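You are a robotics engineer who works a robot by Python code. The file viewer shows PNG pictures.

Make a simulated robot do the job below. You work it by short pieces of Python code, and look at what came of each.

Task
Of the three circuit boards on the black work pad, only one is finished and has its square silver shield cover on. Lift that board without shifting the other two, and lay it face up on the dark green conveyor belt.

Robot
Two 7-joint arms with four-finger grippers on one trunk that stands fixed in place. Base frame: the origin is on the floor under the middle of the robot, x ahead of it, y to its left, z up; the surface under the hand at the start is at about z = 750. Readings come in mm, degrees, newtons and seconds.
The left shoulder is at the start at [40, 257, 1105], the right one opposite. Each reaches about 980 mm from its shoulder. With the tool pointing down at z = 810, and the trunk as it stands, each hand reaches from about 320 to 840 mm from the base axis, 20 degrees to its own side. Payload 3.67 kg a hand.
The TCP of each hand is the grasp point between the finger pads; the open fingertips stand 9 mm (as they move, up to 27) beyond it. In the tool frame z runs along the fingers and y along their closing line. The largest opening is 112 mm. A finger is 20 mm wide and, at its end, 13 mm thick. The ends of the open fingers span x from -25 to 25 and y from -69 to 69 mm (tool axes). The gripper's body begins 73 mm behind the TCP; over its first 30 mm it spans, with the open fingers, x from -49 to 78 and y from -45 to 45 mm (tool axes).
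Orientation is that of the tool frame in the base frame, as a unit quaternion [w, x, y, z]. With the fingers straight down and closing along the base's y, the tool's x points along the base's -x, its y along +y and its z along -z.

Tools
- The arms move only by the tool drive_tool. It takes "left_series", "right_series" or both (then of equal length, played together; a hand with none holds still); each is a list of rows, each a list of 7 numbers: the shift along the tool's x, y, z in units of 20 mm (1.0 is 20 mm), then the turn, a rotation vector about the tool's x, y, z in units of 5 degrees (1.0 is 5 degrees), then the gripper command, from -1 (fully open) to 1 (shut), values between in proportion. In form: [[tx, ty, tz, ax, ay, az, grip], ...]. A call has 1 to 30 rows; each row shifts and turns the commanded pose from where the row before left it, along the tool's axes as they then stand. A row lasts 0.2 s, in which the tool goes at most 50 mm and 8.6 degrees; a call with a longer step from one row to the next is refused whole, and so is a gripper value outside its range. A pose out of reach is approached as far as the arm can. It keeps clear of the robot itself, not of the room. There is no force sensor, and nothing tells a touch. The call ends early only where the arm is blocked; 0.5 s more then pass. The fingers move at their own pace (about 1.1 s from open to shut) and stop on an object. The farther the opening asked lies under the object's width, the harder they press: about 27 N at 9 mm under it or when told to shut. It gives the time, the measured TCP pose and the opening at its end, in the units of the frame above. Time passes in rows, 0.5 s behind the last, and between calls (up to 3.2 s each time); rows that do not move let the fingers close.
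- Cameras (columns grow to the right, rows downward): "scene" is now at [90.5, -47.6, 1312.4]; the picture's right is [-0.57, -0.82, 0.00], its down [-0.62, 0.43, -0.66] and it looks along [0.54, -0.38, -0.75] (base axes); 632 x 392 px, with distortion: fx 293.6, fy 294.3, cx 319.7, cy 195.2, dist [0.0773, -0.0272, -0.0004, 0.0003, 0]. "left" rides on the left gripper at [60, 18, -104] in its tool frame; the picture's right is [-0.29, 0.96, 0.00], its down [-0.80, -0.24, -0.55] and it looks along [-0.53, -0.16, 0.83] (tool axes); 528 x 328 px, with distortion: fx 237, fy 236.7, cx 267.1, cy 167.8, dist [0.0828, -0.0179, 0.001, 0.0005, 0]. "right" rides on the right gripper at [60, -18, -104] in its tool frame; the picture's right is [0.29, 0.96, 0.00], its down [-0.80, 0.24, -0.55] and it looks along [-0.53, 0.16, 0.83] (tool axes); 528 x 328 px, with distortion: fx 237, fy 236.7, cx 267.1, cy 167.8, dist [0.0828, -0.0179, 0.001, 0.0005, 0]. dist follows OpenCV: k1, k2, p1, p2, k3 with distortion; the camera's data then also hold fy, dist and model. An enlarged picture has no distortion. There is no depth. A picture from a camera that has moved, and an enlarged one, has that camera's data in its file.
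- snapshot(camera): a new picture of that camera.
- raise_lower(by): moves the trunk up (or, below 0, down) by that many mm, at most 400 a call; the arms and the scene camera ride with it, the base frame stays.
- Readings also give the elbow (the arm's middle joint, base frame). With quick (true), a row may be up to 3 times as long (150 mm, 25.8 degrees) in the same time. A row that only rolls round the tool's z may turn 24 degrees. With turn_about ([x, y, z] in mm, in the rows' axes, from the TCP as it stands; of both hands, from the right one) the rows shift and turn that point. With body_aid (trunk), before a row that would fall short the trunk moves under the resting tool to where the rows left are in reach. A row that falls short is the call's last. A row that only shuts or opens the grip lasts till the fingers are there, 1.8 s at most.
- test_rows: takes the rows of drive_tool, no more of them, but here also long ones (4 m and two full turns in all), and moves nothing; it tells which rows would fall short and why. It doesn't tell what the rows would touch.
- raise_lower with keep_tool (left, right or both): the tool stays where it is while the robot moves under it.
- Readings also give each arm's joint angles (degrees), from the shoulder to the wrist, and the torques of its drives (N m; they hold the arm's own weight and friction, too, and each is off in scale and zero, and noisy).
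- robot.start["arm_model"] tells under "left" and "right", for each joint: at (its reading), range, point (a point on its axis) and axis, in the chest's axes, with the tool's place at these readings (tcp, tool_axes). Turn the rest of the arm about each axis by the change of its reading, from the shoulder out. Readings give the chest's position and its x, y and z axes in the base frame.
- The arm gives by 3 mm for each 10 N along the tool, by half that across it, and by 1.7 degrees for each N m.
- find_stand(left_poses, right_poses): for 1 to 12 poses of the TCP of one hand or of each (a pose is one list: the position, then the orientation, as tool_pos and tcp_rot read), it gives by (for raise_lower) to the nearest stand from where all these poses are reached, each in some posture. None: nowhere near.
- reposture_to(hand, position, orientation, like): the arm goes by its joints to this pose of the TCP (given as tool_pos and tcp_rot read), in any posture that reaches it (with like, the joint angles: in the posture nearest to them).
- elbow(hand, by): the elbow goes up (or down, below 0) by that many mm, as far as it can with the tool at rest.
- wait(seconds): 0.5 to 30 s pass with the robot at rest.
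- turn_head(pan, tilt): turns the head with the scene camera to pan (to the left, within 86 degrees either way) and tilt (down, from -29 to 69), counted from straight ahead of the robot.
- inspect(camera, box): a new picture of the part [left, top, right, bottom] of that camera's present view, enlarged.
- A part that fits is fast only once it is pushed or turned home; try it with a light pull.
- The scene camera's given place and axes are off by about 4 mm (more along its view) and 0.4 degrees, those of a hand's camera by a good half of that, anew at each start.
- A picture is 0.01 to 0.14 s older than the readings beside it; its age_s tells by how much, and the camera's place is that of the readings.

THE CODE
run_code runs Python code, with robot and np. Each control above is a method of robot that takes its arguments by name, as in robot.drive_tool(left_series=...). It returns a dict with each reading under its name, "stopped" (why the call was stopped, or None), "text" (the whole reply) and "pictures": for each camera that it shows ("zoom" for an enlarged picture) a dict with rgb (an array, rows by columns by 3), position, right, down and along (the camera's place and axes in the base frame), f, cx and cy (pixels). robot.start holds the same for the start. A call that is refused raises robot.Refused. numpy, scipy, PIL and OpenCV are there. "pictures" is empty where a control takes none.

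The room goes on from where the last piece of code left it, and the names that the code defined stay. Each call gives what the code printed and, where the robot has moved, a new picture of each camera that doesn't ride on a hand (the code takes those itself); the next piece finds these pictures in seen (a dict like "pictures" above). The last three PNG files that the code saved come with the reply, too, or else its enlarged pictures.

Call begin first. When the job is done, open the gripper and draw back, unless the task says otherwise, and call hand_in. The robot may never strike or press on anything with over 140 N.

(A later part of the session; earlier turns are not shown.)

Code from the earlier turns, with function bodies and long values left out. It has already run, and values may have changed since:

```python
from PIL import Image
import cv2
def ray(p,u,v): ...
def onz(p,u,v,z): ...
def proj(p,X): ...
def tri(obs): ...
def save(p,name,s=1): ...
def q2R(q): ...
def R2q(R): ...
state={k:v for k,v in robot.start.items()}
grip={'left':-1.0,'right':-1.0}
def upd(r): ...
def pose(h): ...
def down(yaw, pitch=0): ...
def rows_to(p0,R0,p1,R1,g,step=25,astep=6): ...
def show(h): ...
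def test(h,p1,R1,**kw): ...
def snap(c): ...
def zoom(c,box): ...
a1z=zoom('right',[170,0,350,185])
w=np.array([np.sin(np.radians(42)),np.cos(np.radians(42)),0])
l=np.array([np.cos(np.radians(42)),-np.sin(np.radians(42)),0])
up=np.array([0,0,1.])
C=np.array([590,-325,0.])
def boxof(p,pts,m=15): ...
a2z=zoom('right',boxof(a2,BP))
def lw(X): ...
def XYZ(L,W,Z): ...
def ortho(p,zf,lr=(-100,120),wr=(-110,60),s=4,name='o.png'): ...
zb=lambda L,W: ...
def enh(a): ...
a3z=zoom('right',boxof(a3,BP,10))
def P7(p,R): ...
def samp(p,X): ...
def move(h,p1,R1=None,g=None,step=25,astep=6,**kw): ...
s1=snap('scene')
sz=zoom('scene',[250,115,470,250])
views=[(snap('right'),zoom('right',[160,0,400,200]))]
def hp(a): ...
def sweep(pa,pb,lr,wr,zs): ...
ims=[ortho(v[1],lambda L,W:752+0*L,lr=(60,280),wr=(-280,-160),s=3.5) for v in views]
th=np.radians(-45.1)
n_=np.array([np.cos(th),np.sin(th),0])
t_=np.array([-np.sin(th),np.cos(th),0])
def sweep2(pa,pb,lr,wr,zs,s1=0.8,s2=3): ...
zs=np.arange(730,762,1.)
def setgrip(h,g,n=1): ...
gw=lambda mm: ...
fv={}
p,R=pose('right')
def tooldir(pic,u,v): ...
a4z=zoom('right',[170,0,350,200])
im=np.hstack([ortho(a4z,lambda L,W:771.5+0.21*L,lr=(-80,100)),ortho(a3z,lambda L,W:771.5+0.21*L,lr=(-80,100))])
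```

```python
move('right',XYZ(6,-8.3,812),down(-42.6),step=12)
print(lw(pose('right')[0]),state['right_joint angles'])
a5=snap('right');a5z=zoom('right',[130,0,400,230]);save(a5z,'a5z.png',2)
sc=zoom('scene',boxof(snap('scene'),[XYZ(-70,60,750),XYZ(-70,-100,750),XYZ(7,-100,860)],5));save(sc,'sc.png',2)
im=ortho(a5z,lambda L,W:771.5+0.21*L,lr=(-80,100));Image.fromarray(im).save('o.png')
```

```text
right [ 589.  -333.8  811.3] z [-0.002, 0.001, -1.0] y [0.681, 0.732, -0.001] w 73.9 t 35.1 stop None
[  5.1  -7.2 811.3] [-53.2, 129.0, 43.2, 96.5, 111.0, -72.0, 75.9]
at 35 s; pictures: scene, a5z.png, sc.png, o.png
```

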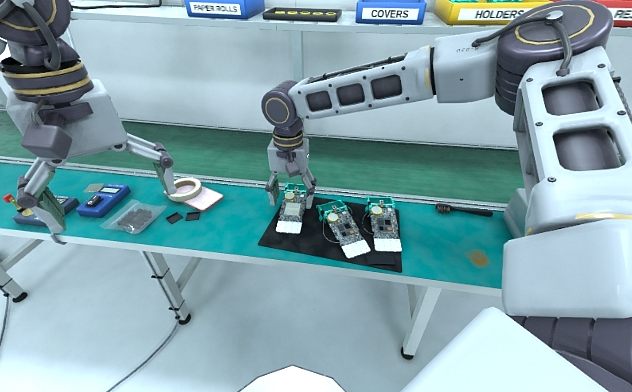

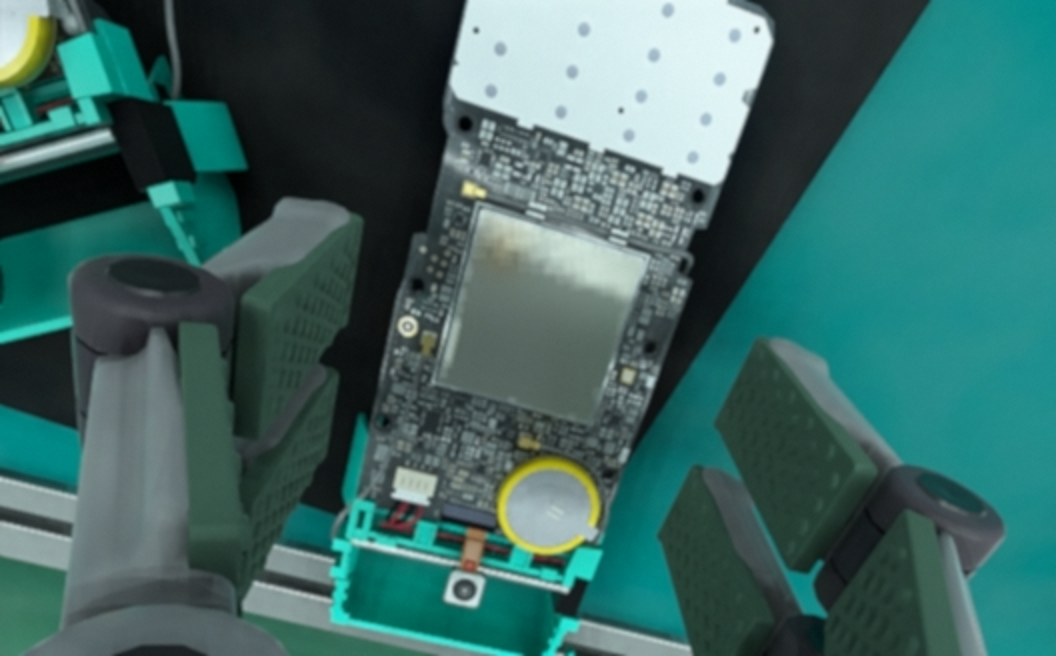

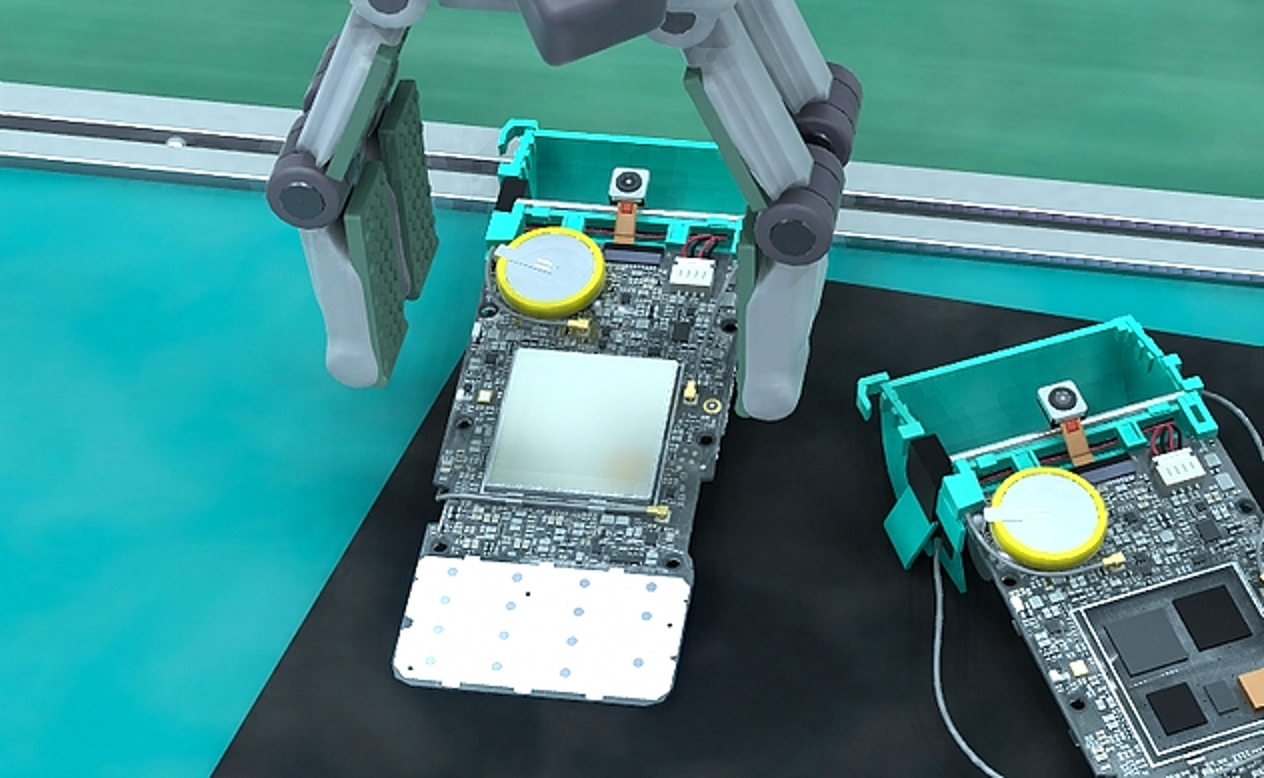

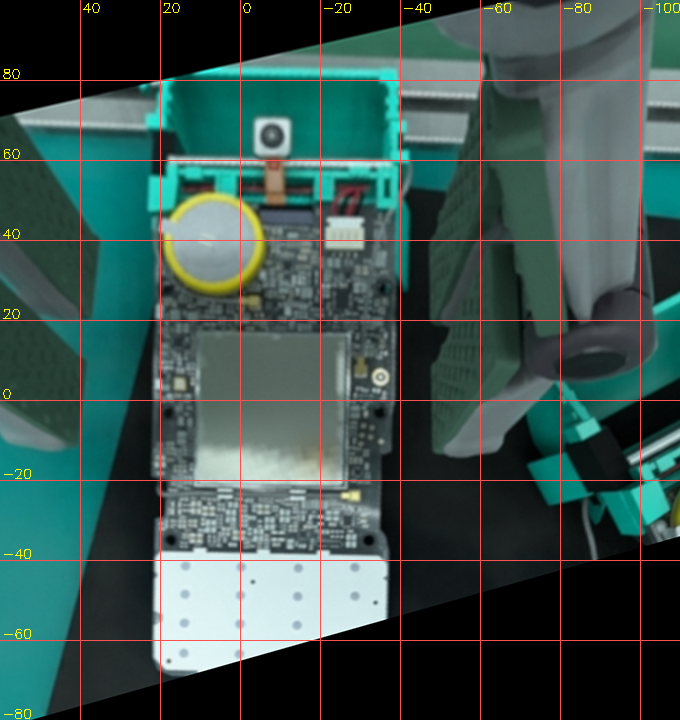

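```python
ref=zoom('scene',[250,175,420,280]);ref_pose=(state['head pan, tilt'],state['chest position'])
move('right',XYZ(6,-8.3,783),down(-42.6),step=6)
print(lw(pose('right')[0]),state['right_joint torques'])
a6z=zoom('right',[130,0,400,230]);save(a6z,'a6z.png',2)
sc=zoom('scene',boxof(snap('scene'),[XYZ(-70,60,750),XYZ(-70,-100,750),XYZ(7,-100,860)],5));save(sc,'sc.png',2)
```

```text
right [ 588.4 -336.5  783. ] z [-0.001, 0.003, -1.0] y [0.676, 0.737, 0.001] w 73.9 t 36.4 stop None
[  6.5  -9.6 783. ] [23.49, 5.43, 11.62, -2.88, -0.16, 0.16, -0.21]
at 36 s; pictures: scene, a6z.png, sc.png
```

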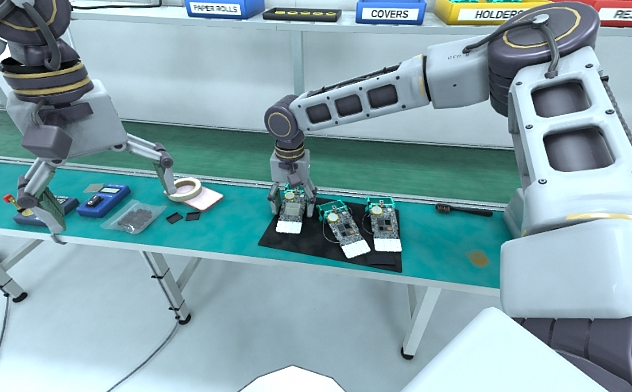

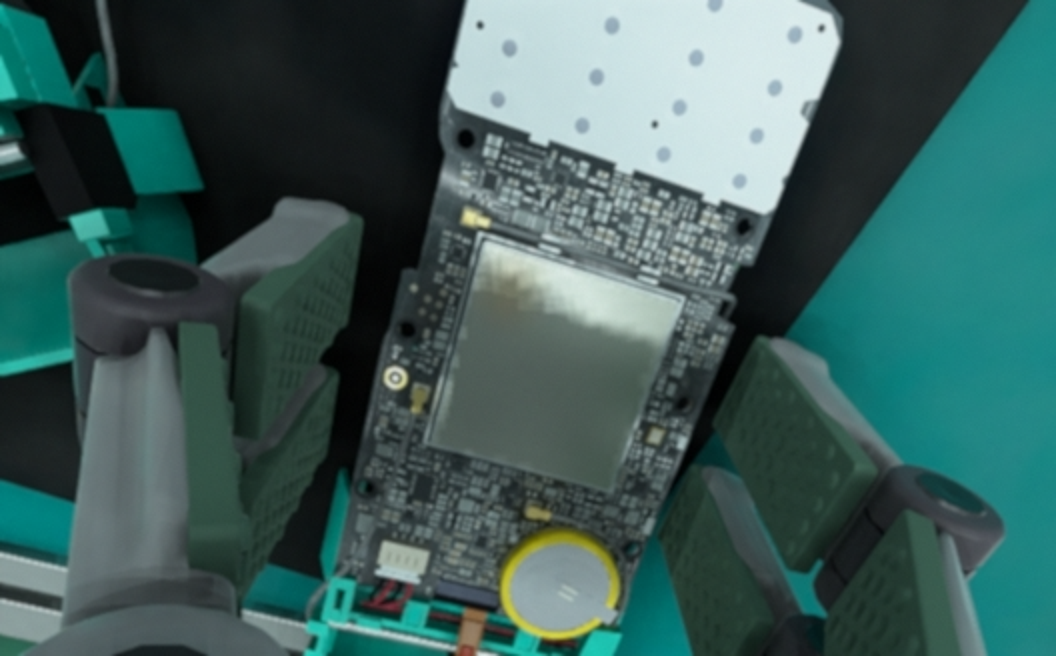

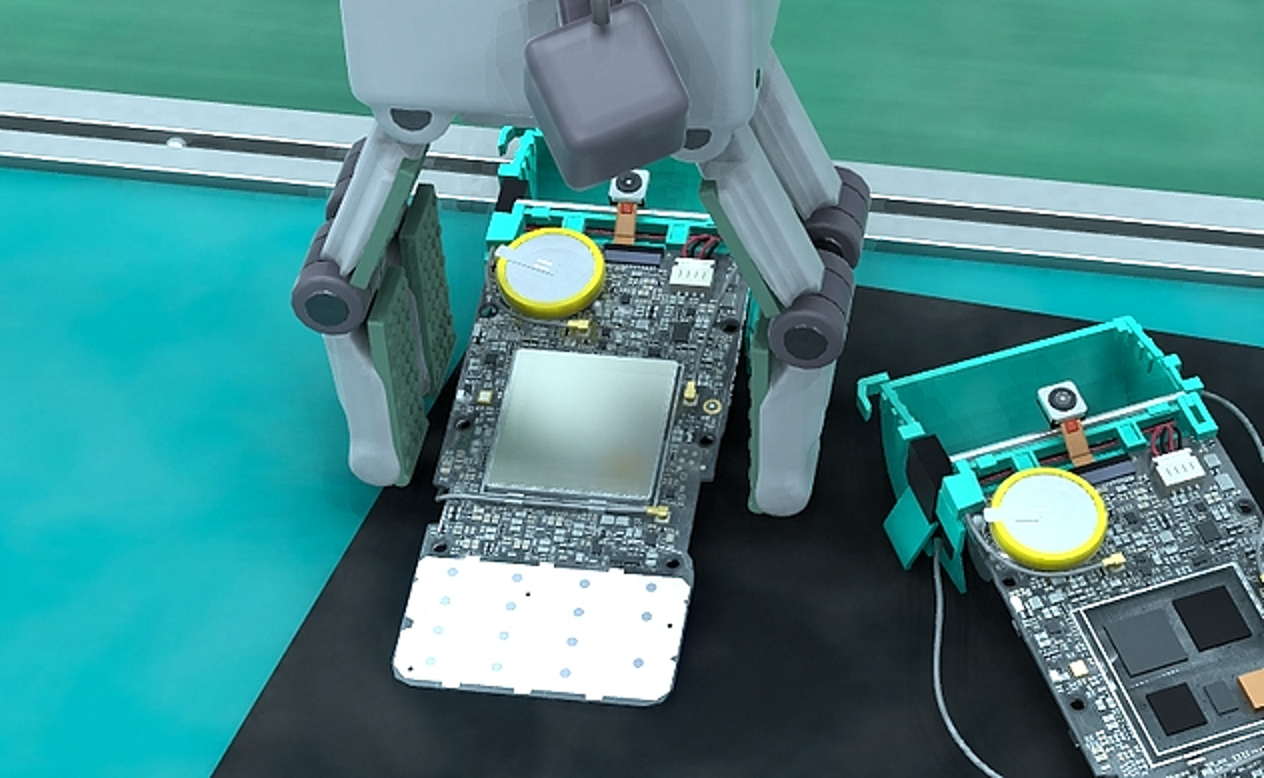

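```python
move('right',XYZ(6,-8.6,783),down(-42.6))
rows=[[0,0,0,0,0,0,float(gw(m))] for m in (69,64,60,56,52,52,52)]
grip['right']=gw(52)
upd(robot.drive_tool(right_series=rows));show('right');print(lw(pose('right')[0]))
g0=pose('right')
a7z=zoom('right',[130,0,400,230]);save(a7z,'a7z.png',2)
sc=zoom('scene',boxof(snap('scene'),[XYZ(-70,60,750),XYZ(-70,-100,750),XYZ(7,-100,860)],5));save(sc,'sc.png',2)
```

```text
right [ 589.4 -335.4  783.3] z [-0.001, 0.003, -1.0] y [0.676, 0.737, 0.001] w 73.9 t 36.9 stop None
right [ 589.2 -335.   783.8] z [0.002, -0.001, -1.0] y [0.675, 0.738, 0.001] w 60.0 t 39.1 stop None
[  6.1  -8.  783.8]
at 39 s; pictures: scene, a7z.png, sc.png
```

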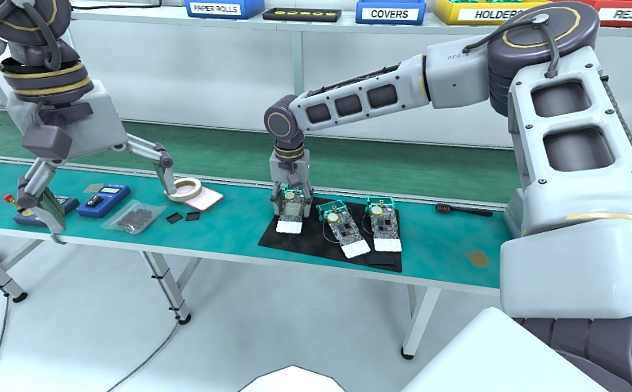

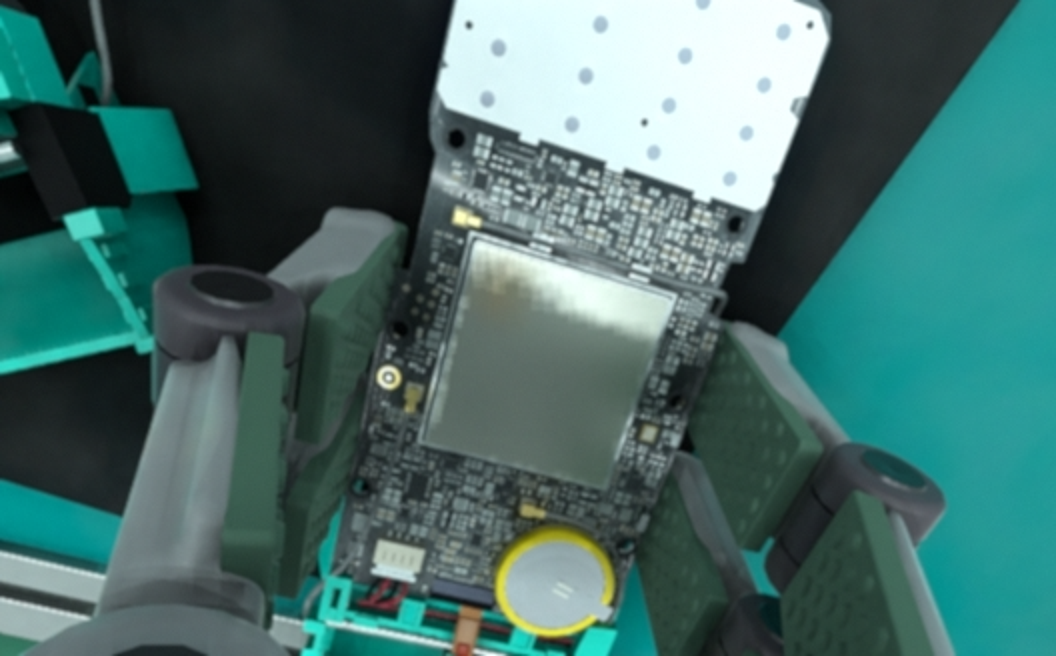

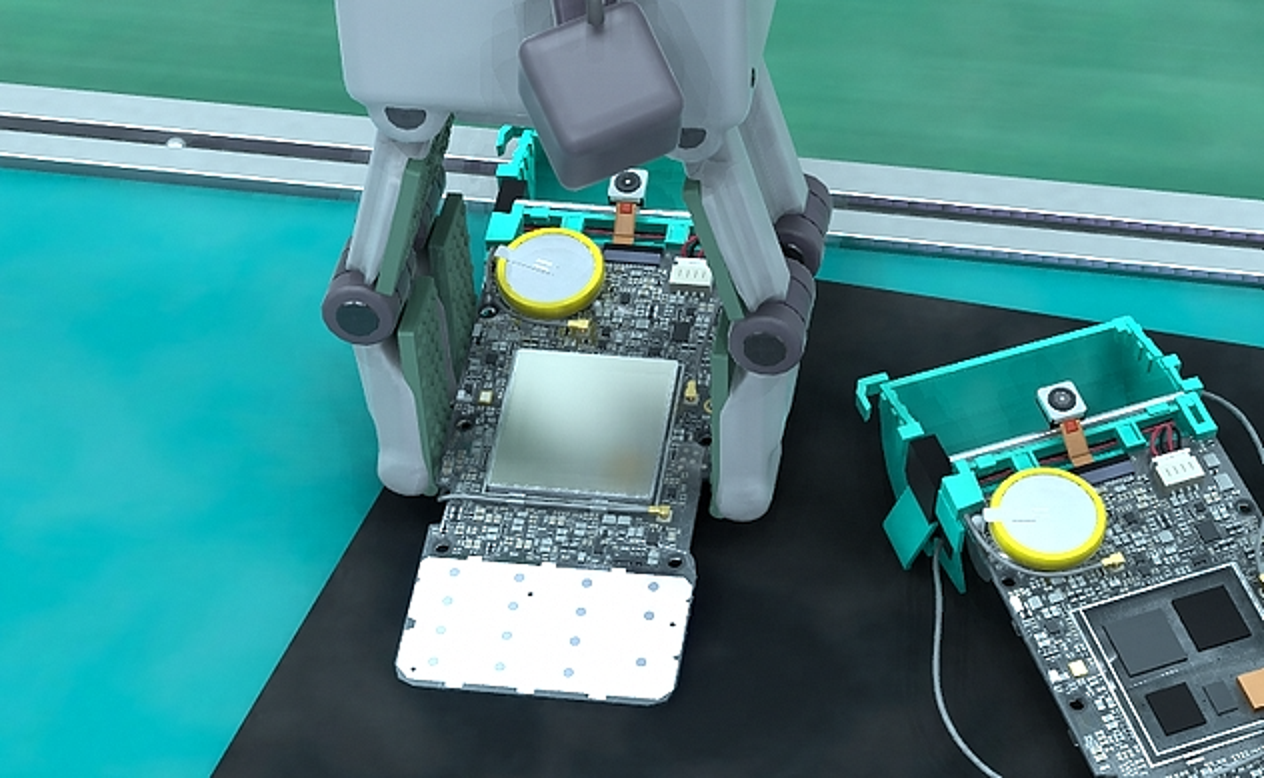

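```python
move('right',XYZ(6,-8,796),down(-42.6),step=4)
move('right',XYZ(6,-8,822),down(-42.6),step=8)
a8z=zoom('right',[130,0,400,230]);save(a8z,'a8z.png',2)
sc=zoom('scene',[250,150,420,280]);save(sc,'sc.png',2)
def testpath(h,wps):
    p0,R0=pose(h);rows=[]
    for p1,R1 in wps:
        rows+=rows_to(p0,R0,p1,R1,grip[h],40,8);p0,R0=np.array(p1),R1
    print(len(rows),robot.test_rows(**{h+'_series':rows})['text'])
testpath('right',[(XYZ(120,-30,822),down(-42.6)),(XYZ(185,-120,815),down(45)),(XYZ(185,-120,775),down(45))])
testpath('right',[(XYZ(120,-30,822),down(-42.6)),(XYZ(195,-170,815),down(45)),(XYZ(195,-170,775),down(45))])
```

```text
right [ 589.5 -333.9  795.3] z [0.0, 0.0, -1.0] y [0.675, 0.738, 0.0] w 60.0 t 40.3 stop None
right [ 589.6 -336.2  823. ] z [-0.007, -0.002, -1.0] y [0.682, 0.732, -0.006] w 60.0 t 41.7 stop None
15 every row is in reach
15 every row is in reach
at 42 s; pictures: scene, a8z.png, sc.png
```

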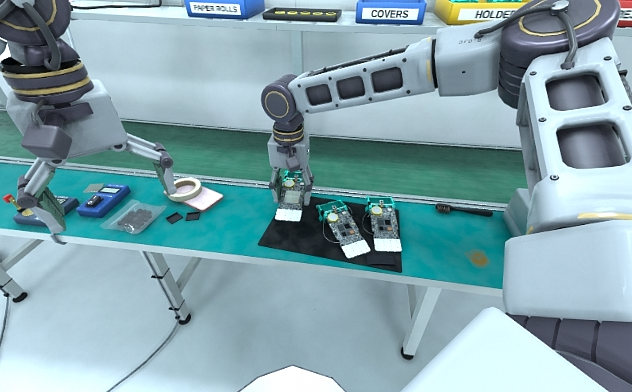

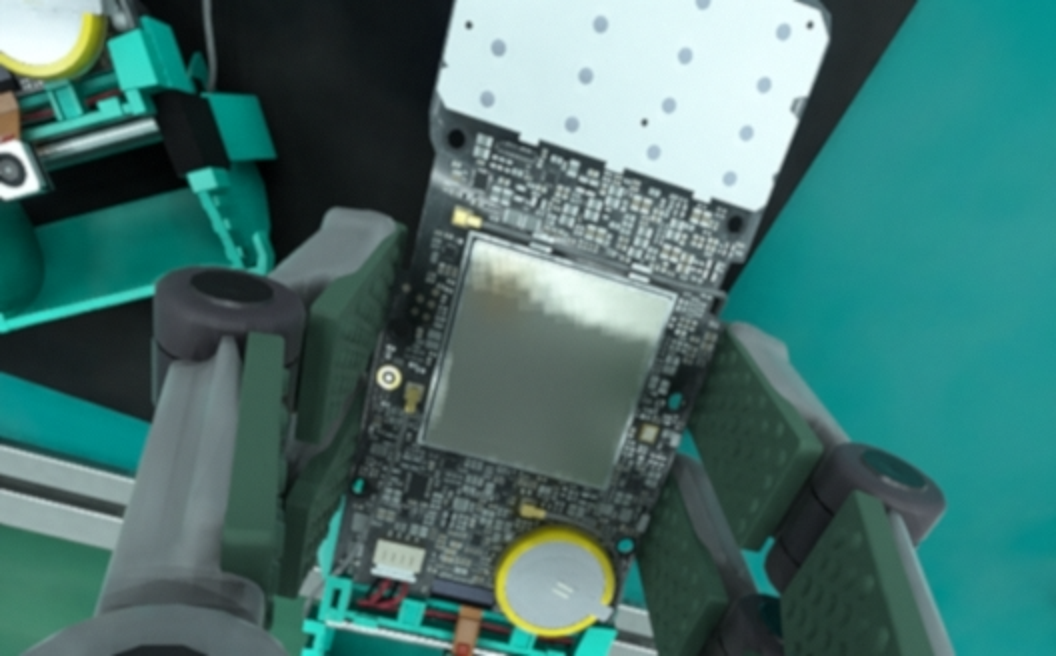

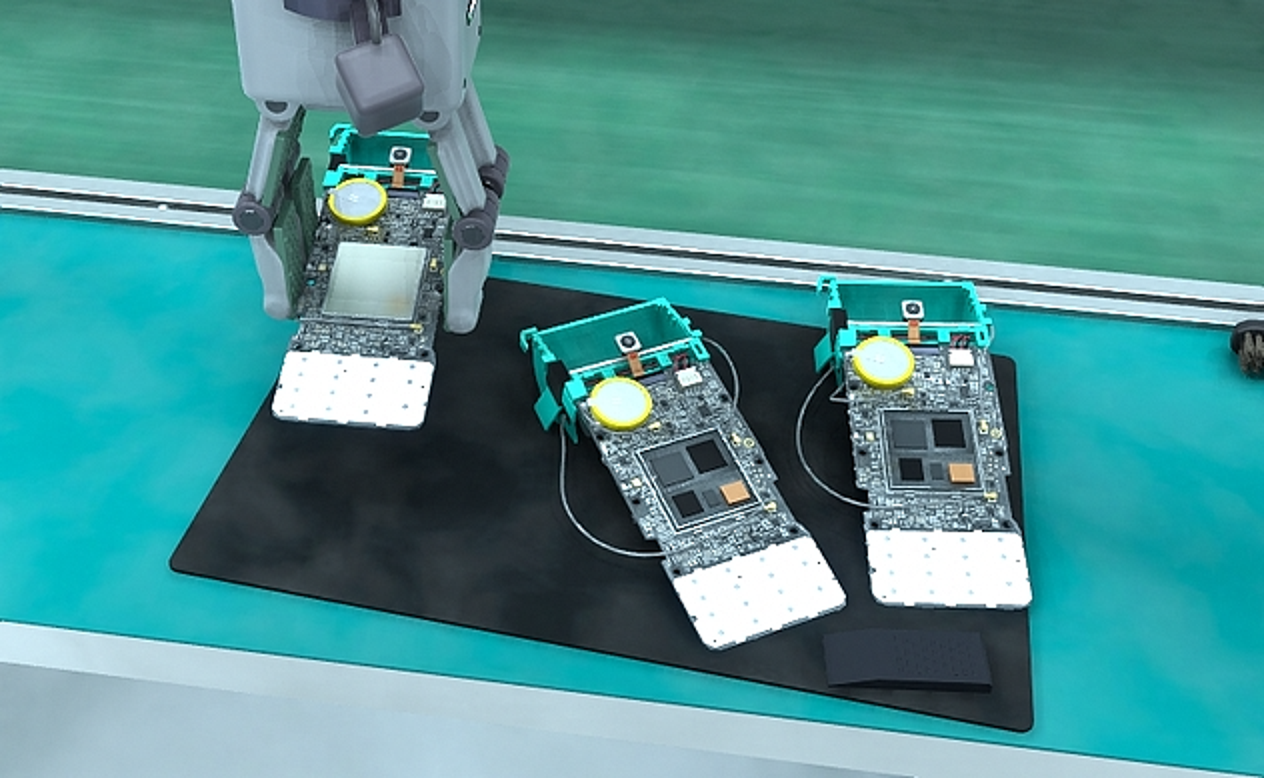

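```python
move('right',XYZ(115,-15,815),down(-42.6),step=14)
move('right',XYZ(145,-130,812),down(45),step=14,astep=5)
print(lw(pose('right')[0]),state['right_joint angles'],state['right_elbow'])
a9z=zoom('right',[130,0,400,230]);save(a9z,'a9z.png',2)
sc=zoom('scene',[220,0,540,240]);save(sc,'sc.png',2)
```

```text
right [ 665.3 -414.3  814.9] z [0.006, -0.002, -1.0] y [0.675, 0.738, 0.002] w 60.0 t 43.7 stop None
right [ 611.  -515.5  809.5] z [-0.003, 0.003, -1.0] y [-0.709, 0.705, 0.004] w 60.0 t 47.7 stop None
[ 143.1 -127.5  809.5] [-53.3, 121.2, 38.5, 78.9, 112.0, -75.7, -36.1] [217.4, -546.5, 1120.2]
at 48 s; pictures: scene, a9z.png, sc.png
```

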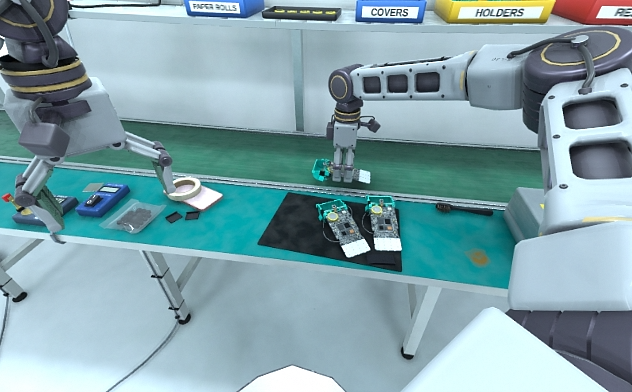

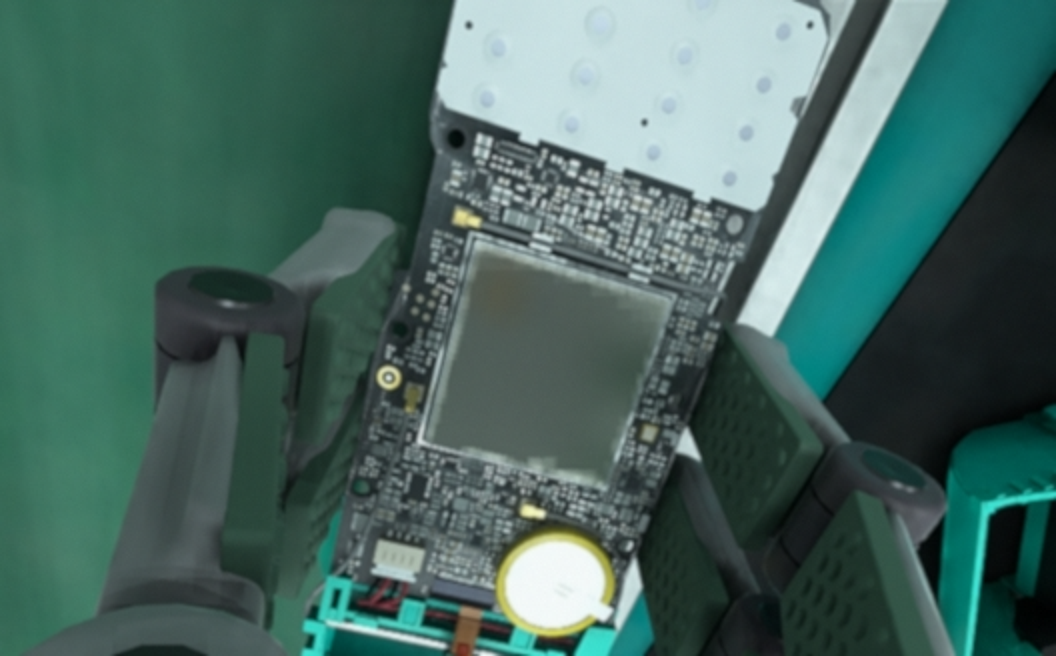

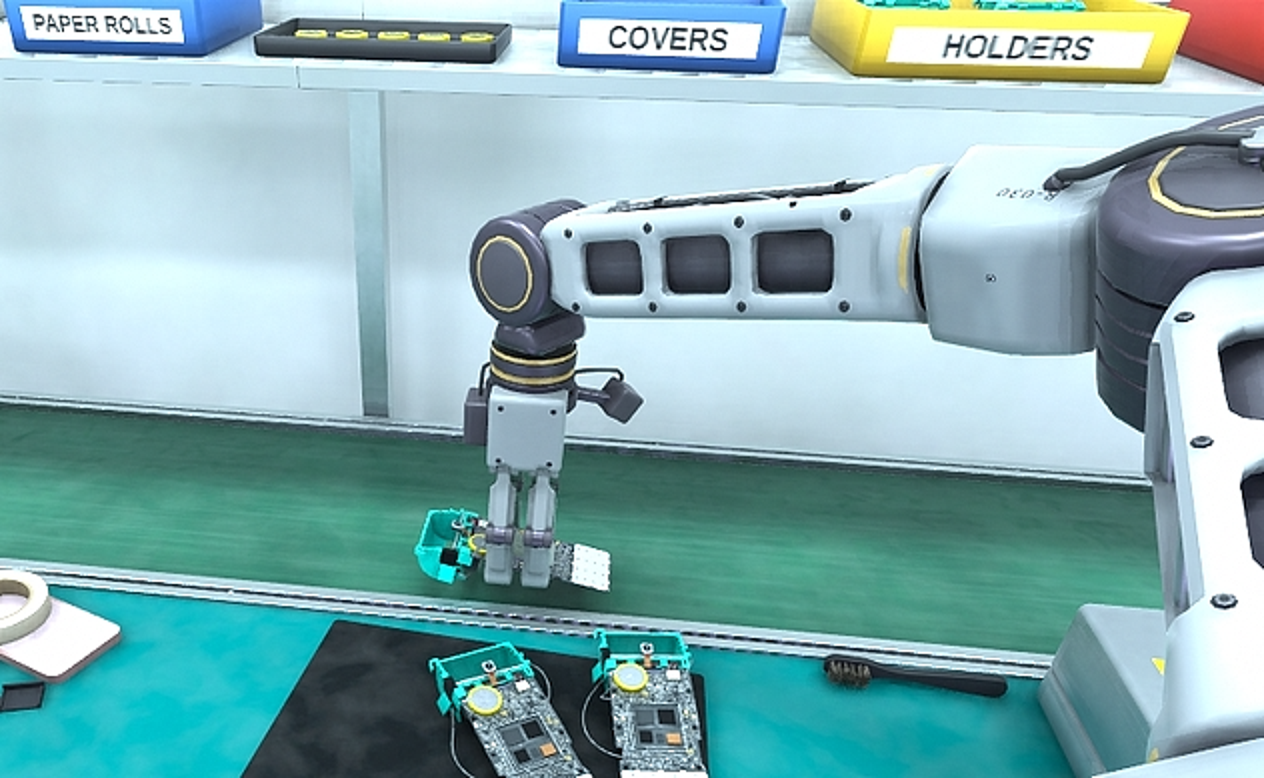

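```python
move('right',XYZ(205,-160,798),down(45),step=10)
move('right',XYZ(205,-160,783),down(45),step=4)
print(lw(pose('right')[0]),state['right_joint angles'],state['right_elbow'],state['right_joint torques'])
pp=pose('right')[0]
bx=boxof(snap('scene'),[pp+100*t_-40*up-40*n_,pp-100*t_-40*up-40*n_,pp+40*up+40*n_],3)
sc0=zoom('scene',bx);save(sc0,'sc.png',2)
h0=zoom('right',[130,0,400,230]);save(h0,'h.png',2)
```

```text
right [ 634.3 -581.8  797.2] z [0.001, 0.003, -1.0] y [-0.706, 0.708, 0.001] w 60.0 t 49.8 stop None
right [ 635.7 -582.1  784.4] z [0.001, 0.003, -1.0] y [-0.706, 0.708, 0.001] w 60.0 t 51.0 stop None
[ 206.  -160.5  784.4] [-60.0, 126.3, 35.1, 63.5, 119.9, -72.5, -48.3] [249.7, -529.8, 1112.2] [24.82, 8.85, 10.02, -5.11, -0.07, 0.14, -0.26]
at 51 s; pictures: scene, sc.png, h.png
```

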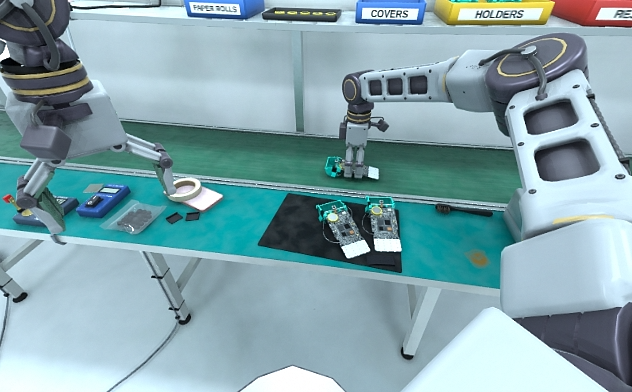

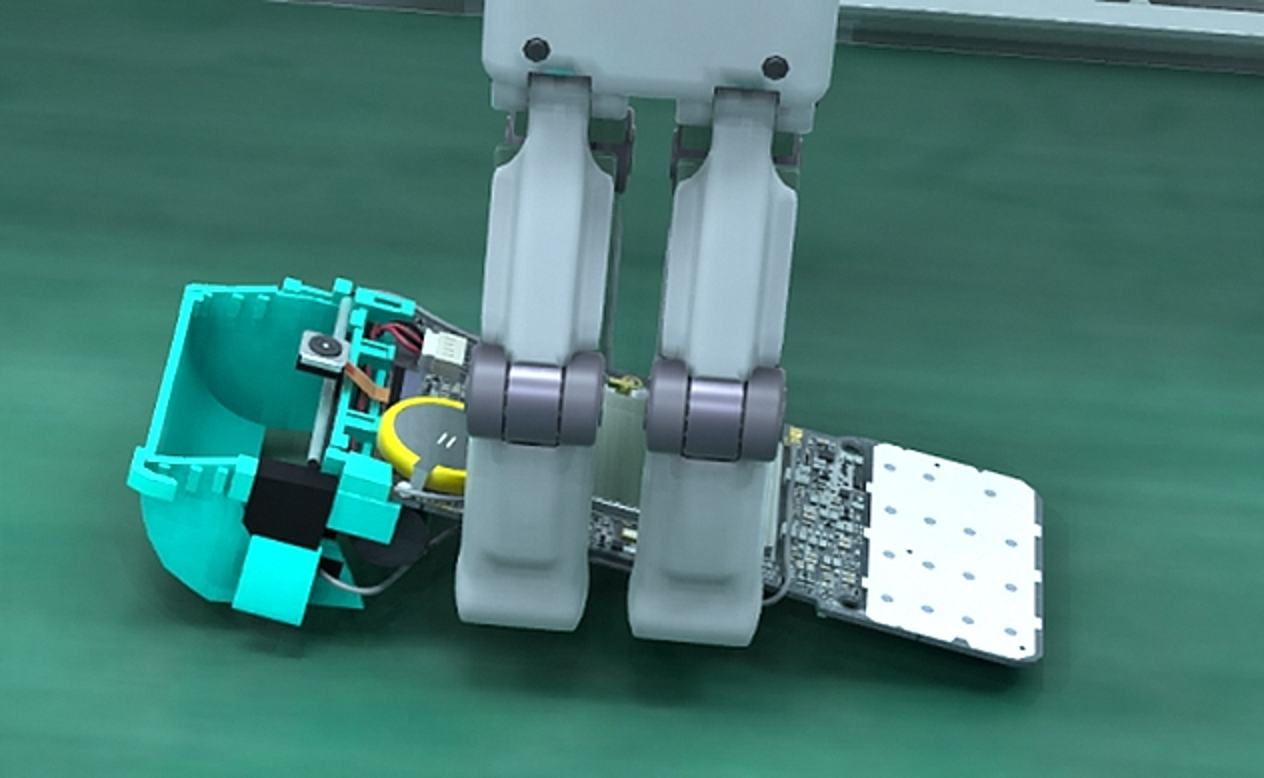

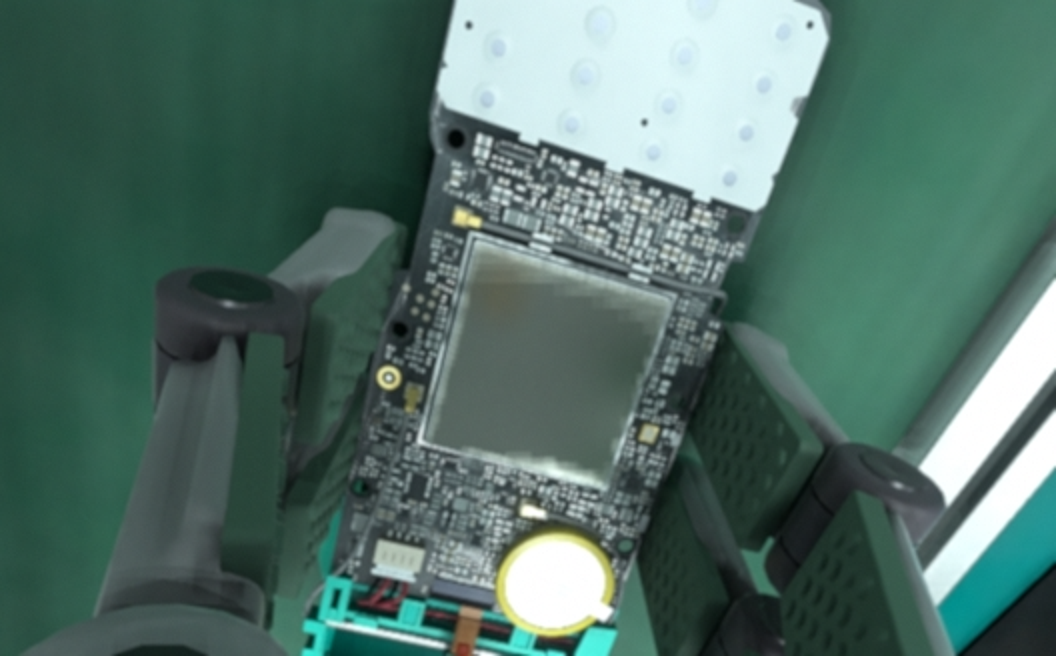

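```python
def shift(a,b,box):
    x0,y0,x1,y1=box
    A=a['rgb'].astype(np.float32).mean(2);B=b['rgb'].astype(np.float32).mean(2)
    T=A[y0:y1,x0:x1];m=25
    ys,xs=max(0,y0-m),max(0,x0-m)
    r=cv2.matchTemplate(B[ys:y1+m,xs:x1+m],T,cv2.TM_CCOEFF_NORMED)
    j,i=np.unravel_index(r.argmax(),r.shape)
    def sub(u,v,w_): return 0.5*(u-w_)/(u-2*v+w_)
    dx=sub(*r[j,i-1:i+2]) if 0<i<r.shape[1]-1 else 0;dy=sub(*r[j-1:j+2,i]) if 0<j<r.shape[0]-1 else 0
    return round(float(xs+i+dx-x0),1),round(float(ys+j+dy-y0),1)
def stepdown(mm):
    upd(robot.drive_tool(right_series=[[0,0,mm/20,0,0,0,grip['right']],[0,0,0,0,0,0,grip['right']]]))
    s=zoom('scene',bx);h=zoom('right',[130,0,400,230])
    print(lw(pose('right')[0]),state['stopped'],'key',shift(sc0,s,(440,225,525,330)),'teal',shift(sc0,s,(65,140,170,300)),'hand',shift(sc0,s,(245,10,410,60)),'rail',shift(sc0,s,(440,2,600,40)),'inhand',shift(h0,h,(240,25,370,85)),state['right_joint torques'][:4])
    return s,h
for k in range(3): s,h=stepdown(2)
save(s,'sc.png',2)
```

```text
[ 205.2 -159.9  782.5] None key (0.3, 3.6) teal (0.5, 3.8) hand (0.3, 4.3) rail (-2.0, 0.0) inhand (-0.0, -0.0) [25.02, 8.42, 9.88, -5.04]
[ 205.9 -159.5  780.1] None key (-0.4, 8.0) teal (0.3, 8.1) hand (0.0, 9.4) rail (-2.1, 0.0) inhand (-0.0, -0.0) [24.91, 8.55, 10.01, -4.91]
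[ 205.8 -159.7  778.9] None key (-1.7, 12.2) teal (0.2, 12.7) hand (-0.5, 15.0) rail (-0.3, 0.0) inhand (-0.0, -0.0) [25.25, 8.69, 9.9, -4.47]
at 53 s; pictures: scene, sc.png
```

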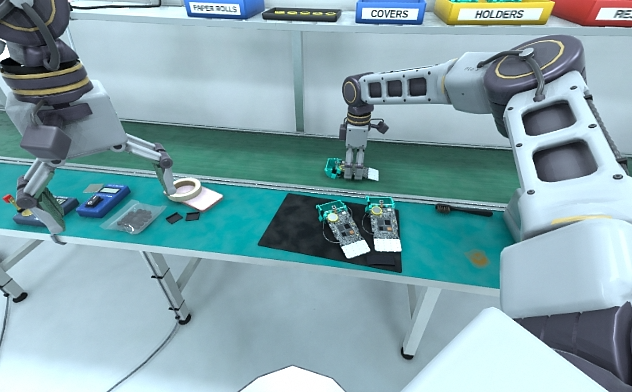

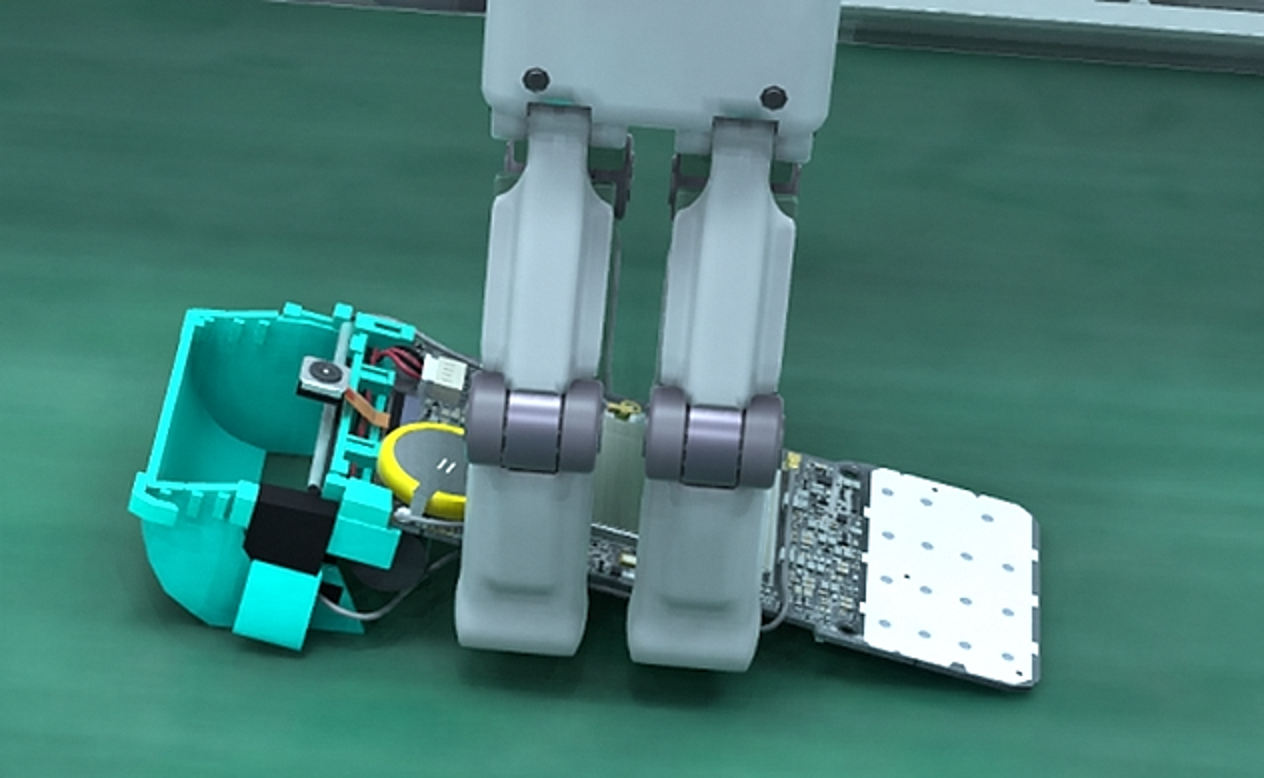

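```python
for k in range(2): s,h=stepdown(1.5)
save(s,'sc.png',2)
```

```text
[ 205.2 -159.   778.1] None key (-1.7, 12.1) teal (-0.6, 13.1) hand (-1.0, 14.9) rail (12.2, -2.0) inhand (-0.0, 0.0) [23.45, 8.91, 9.2, -5.0]
[ 205.4 -159.2  777.9] None key (-1.9, 13.1) teal (-0.3, 13.8) hand (-1.4, 15.2) rail (23.5, 0.1) inhand (-0.1, 0.0) [21.81, 8.7, 8.21, -4.58]
at 54 s; pictures: scene, sc.png
```

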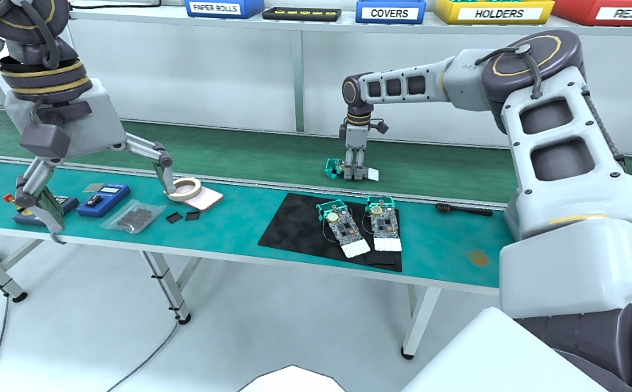

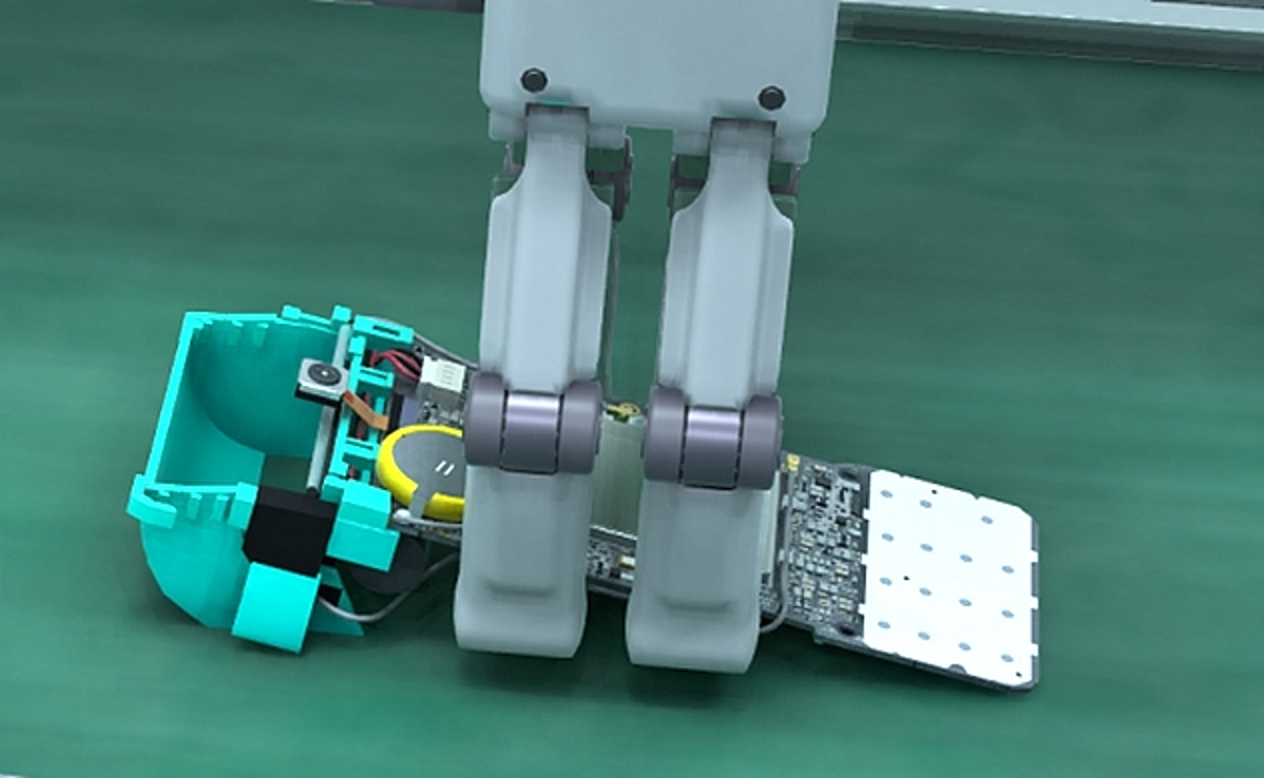

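```python
upd(robot.drive_tool(right_series=[[0,0,-2/20,0,0,0,grip['right']],[0,0,0,0,0,0,grip['right']]]))
rows=[[0,0,0,0,0,0,float(gw(m))] for m in (57,62,68,76,84,90,90)]
grip['right']=gw(90)
upd(robot.drive_tool(right_series=rows));show('right')
s=zoom('scene',bx);save(s,'sc.png',2)
p,R=pose('right')
move('right',[p[0],p[1],820],down(45),step=8)
s=zoom('scene',bx);save(s,'sc2.png',2)
h=snap('right');save(h,'h.png',2);print(state['right_elbow'])
```

```text
right [ 636.1 -580.9  777.6] z [0.005, -0.002, -1.0] y [-0.709, 0.705, -0.005] w 90.1 t 56.5 stop None
right [ 634.9 -581.6  820. ] z [-0.005, 0.002, -1.0] y [-0.701, 0.713, 0.005] w 90.1 t 58.2 stop None
[242.9, -528.4, 1128.2]
at 58 s; pictures: scene, sc.png, sc2.png, h.png
```

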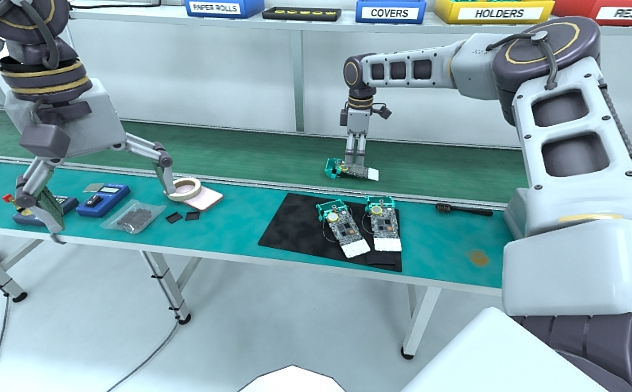

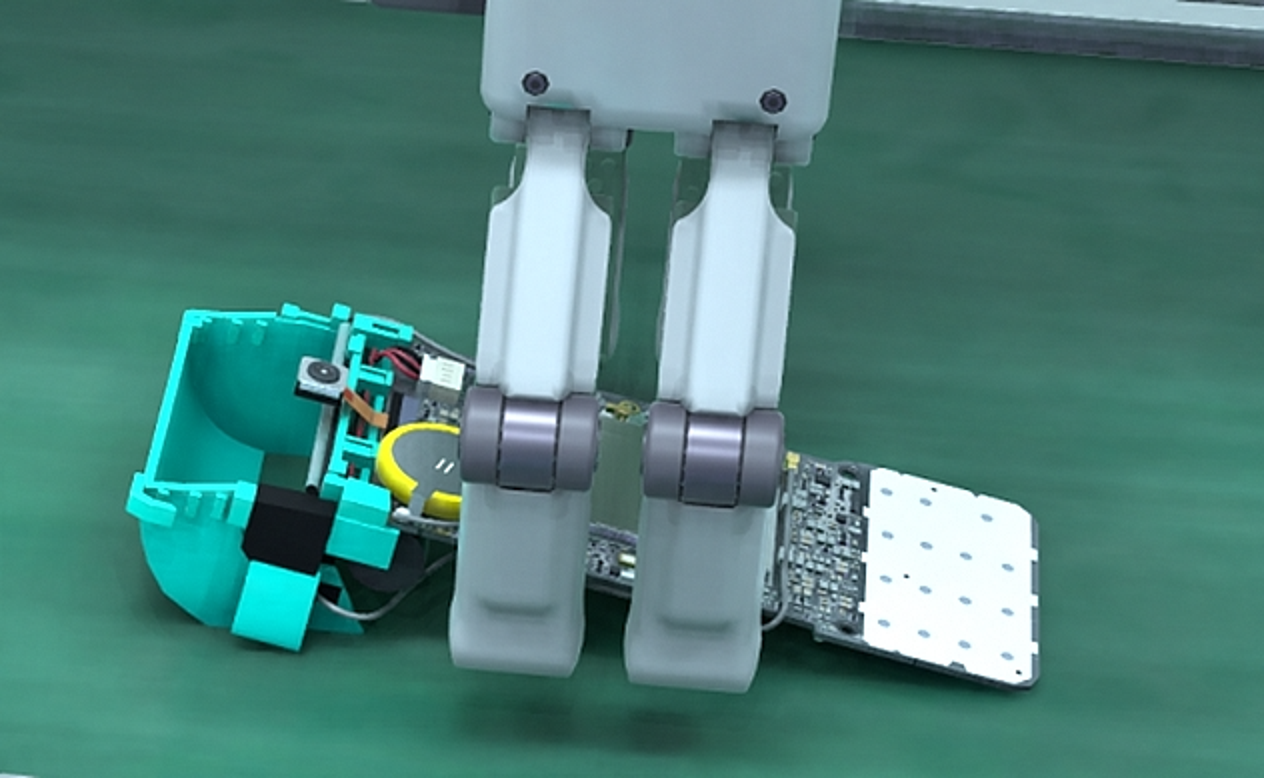

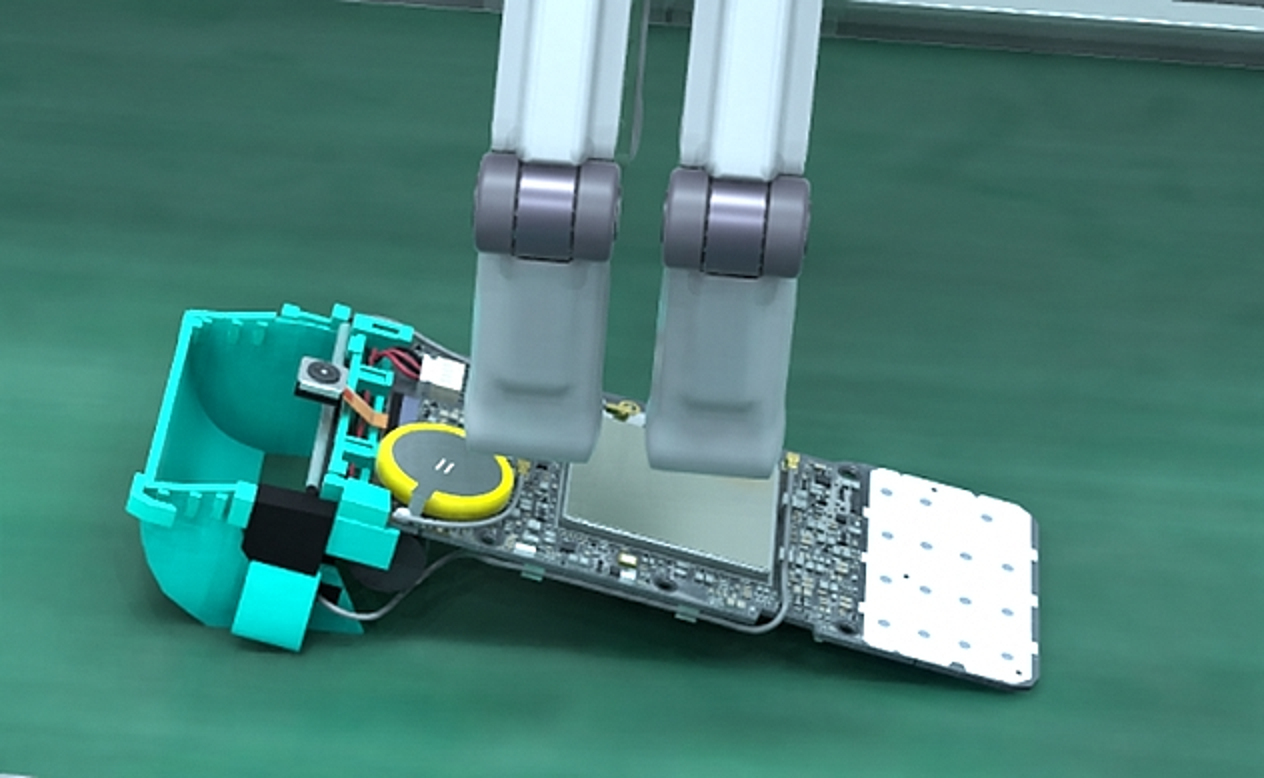

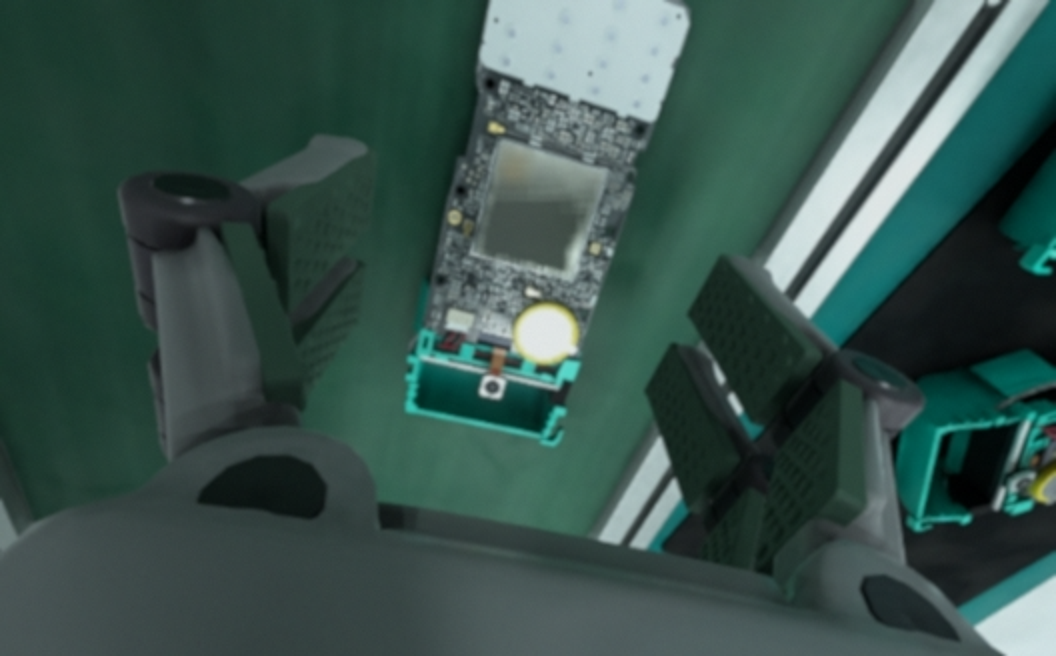

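```python
move('right',XYZ(130,-160,828),down(45),g=-1.0,step=12)
move('right',XYZ(60,-160,865),down(45),step=15)
move('right',XYZ(-20,-200,950),down(20),step=20)
fin=zoom('scene',[250,175,420,280])
print('board2',shift(ref,fin,(270,150,420,300)),'board3',shift(ref,fin,(410,110,520,290)),'pad corner',shift(ref,fin,(40,220,130,290)))
Image.fromarray(np.hstack([ref['rgb'],fin['rgb']])).save('cmp.png')
s=zoom('scene',[250,135,450,280]);save(s,'sc.png',2)
upd(robot.turn_head(pan=-48,tilt=18))
s2=snap('scene');Image.fromarray(np.vstack([s1['rgb'][90:200],s2['rgb'][90:200]])).resize((1264,440),Image.BICUBIC).save('shelf.png')
```

```text
right [ 579.9 -529.1  828. ] z [-0.0, -0.004, -1.0] y [-0.709, 0.705, -0.003] w 111.9 t 59.9 stop None
right [ 524.3 -487.1  863.9] z [-0.001, -0.003, -1.0] y [-0.709, 0.705, -0.001] w 111.9 t 61.7 stop None
right [ 443.5 -459.   951.1] z [0.003, 0.007, -1.0] y [-0.343, 0.939, 0.005] w 111.9 t 63.6 stop None
board2 (-1.1, -1.4) board3 (-1.0, -1.5) pad corner (-0.8, -1.2)
at 65 s; pictures: scene, cmp.png, sc.png, shelf.png
```

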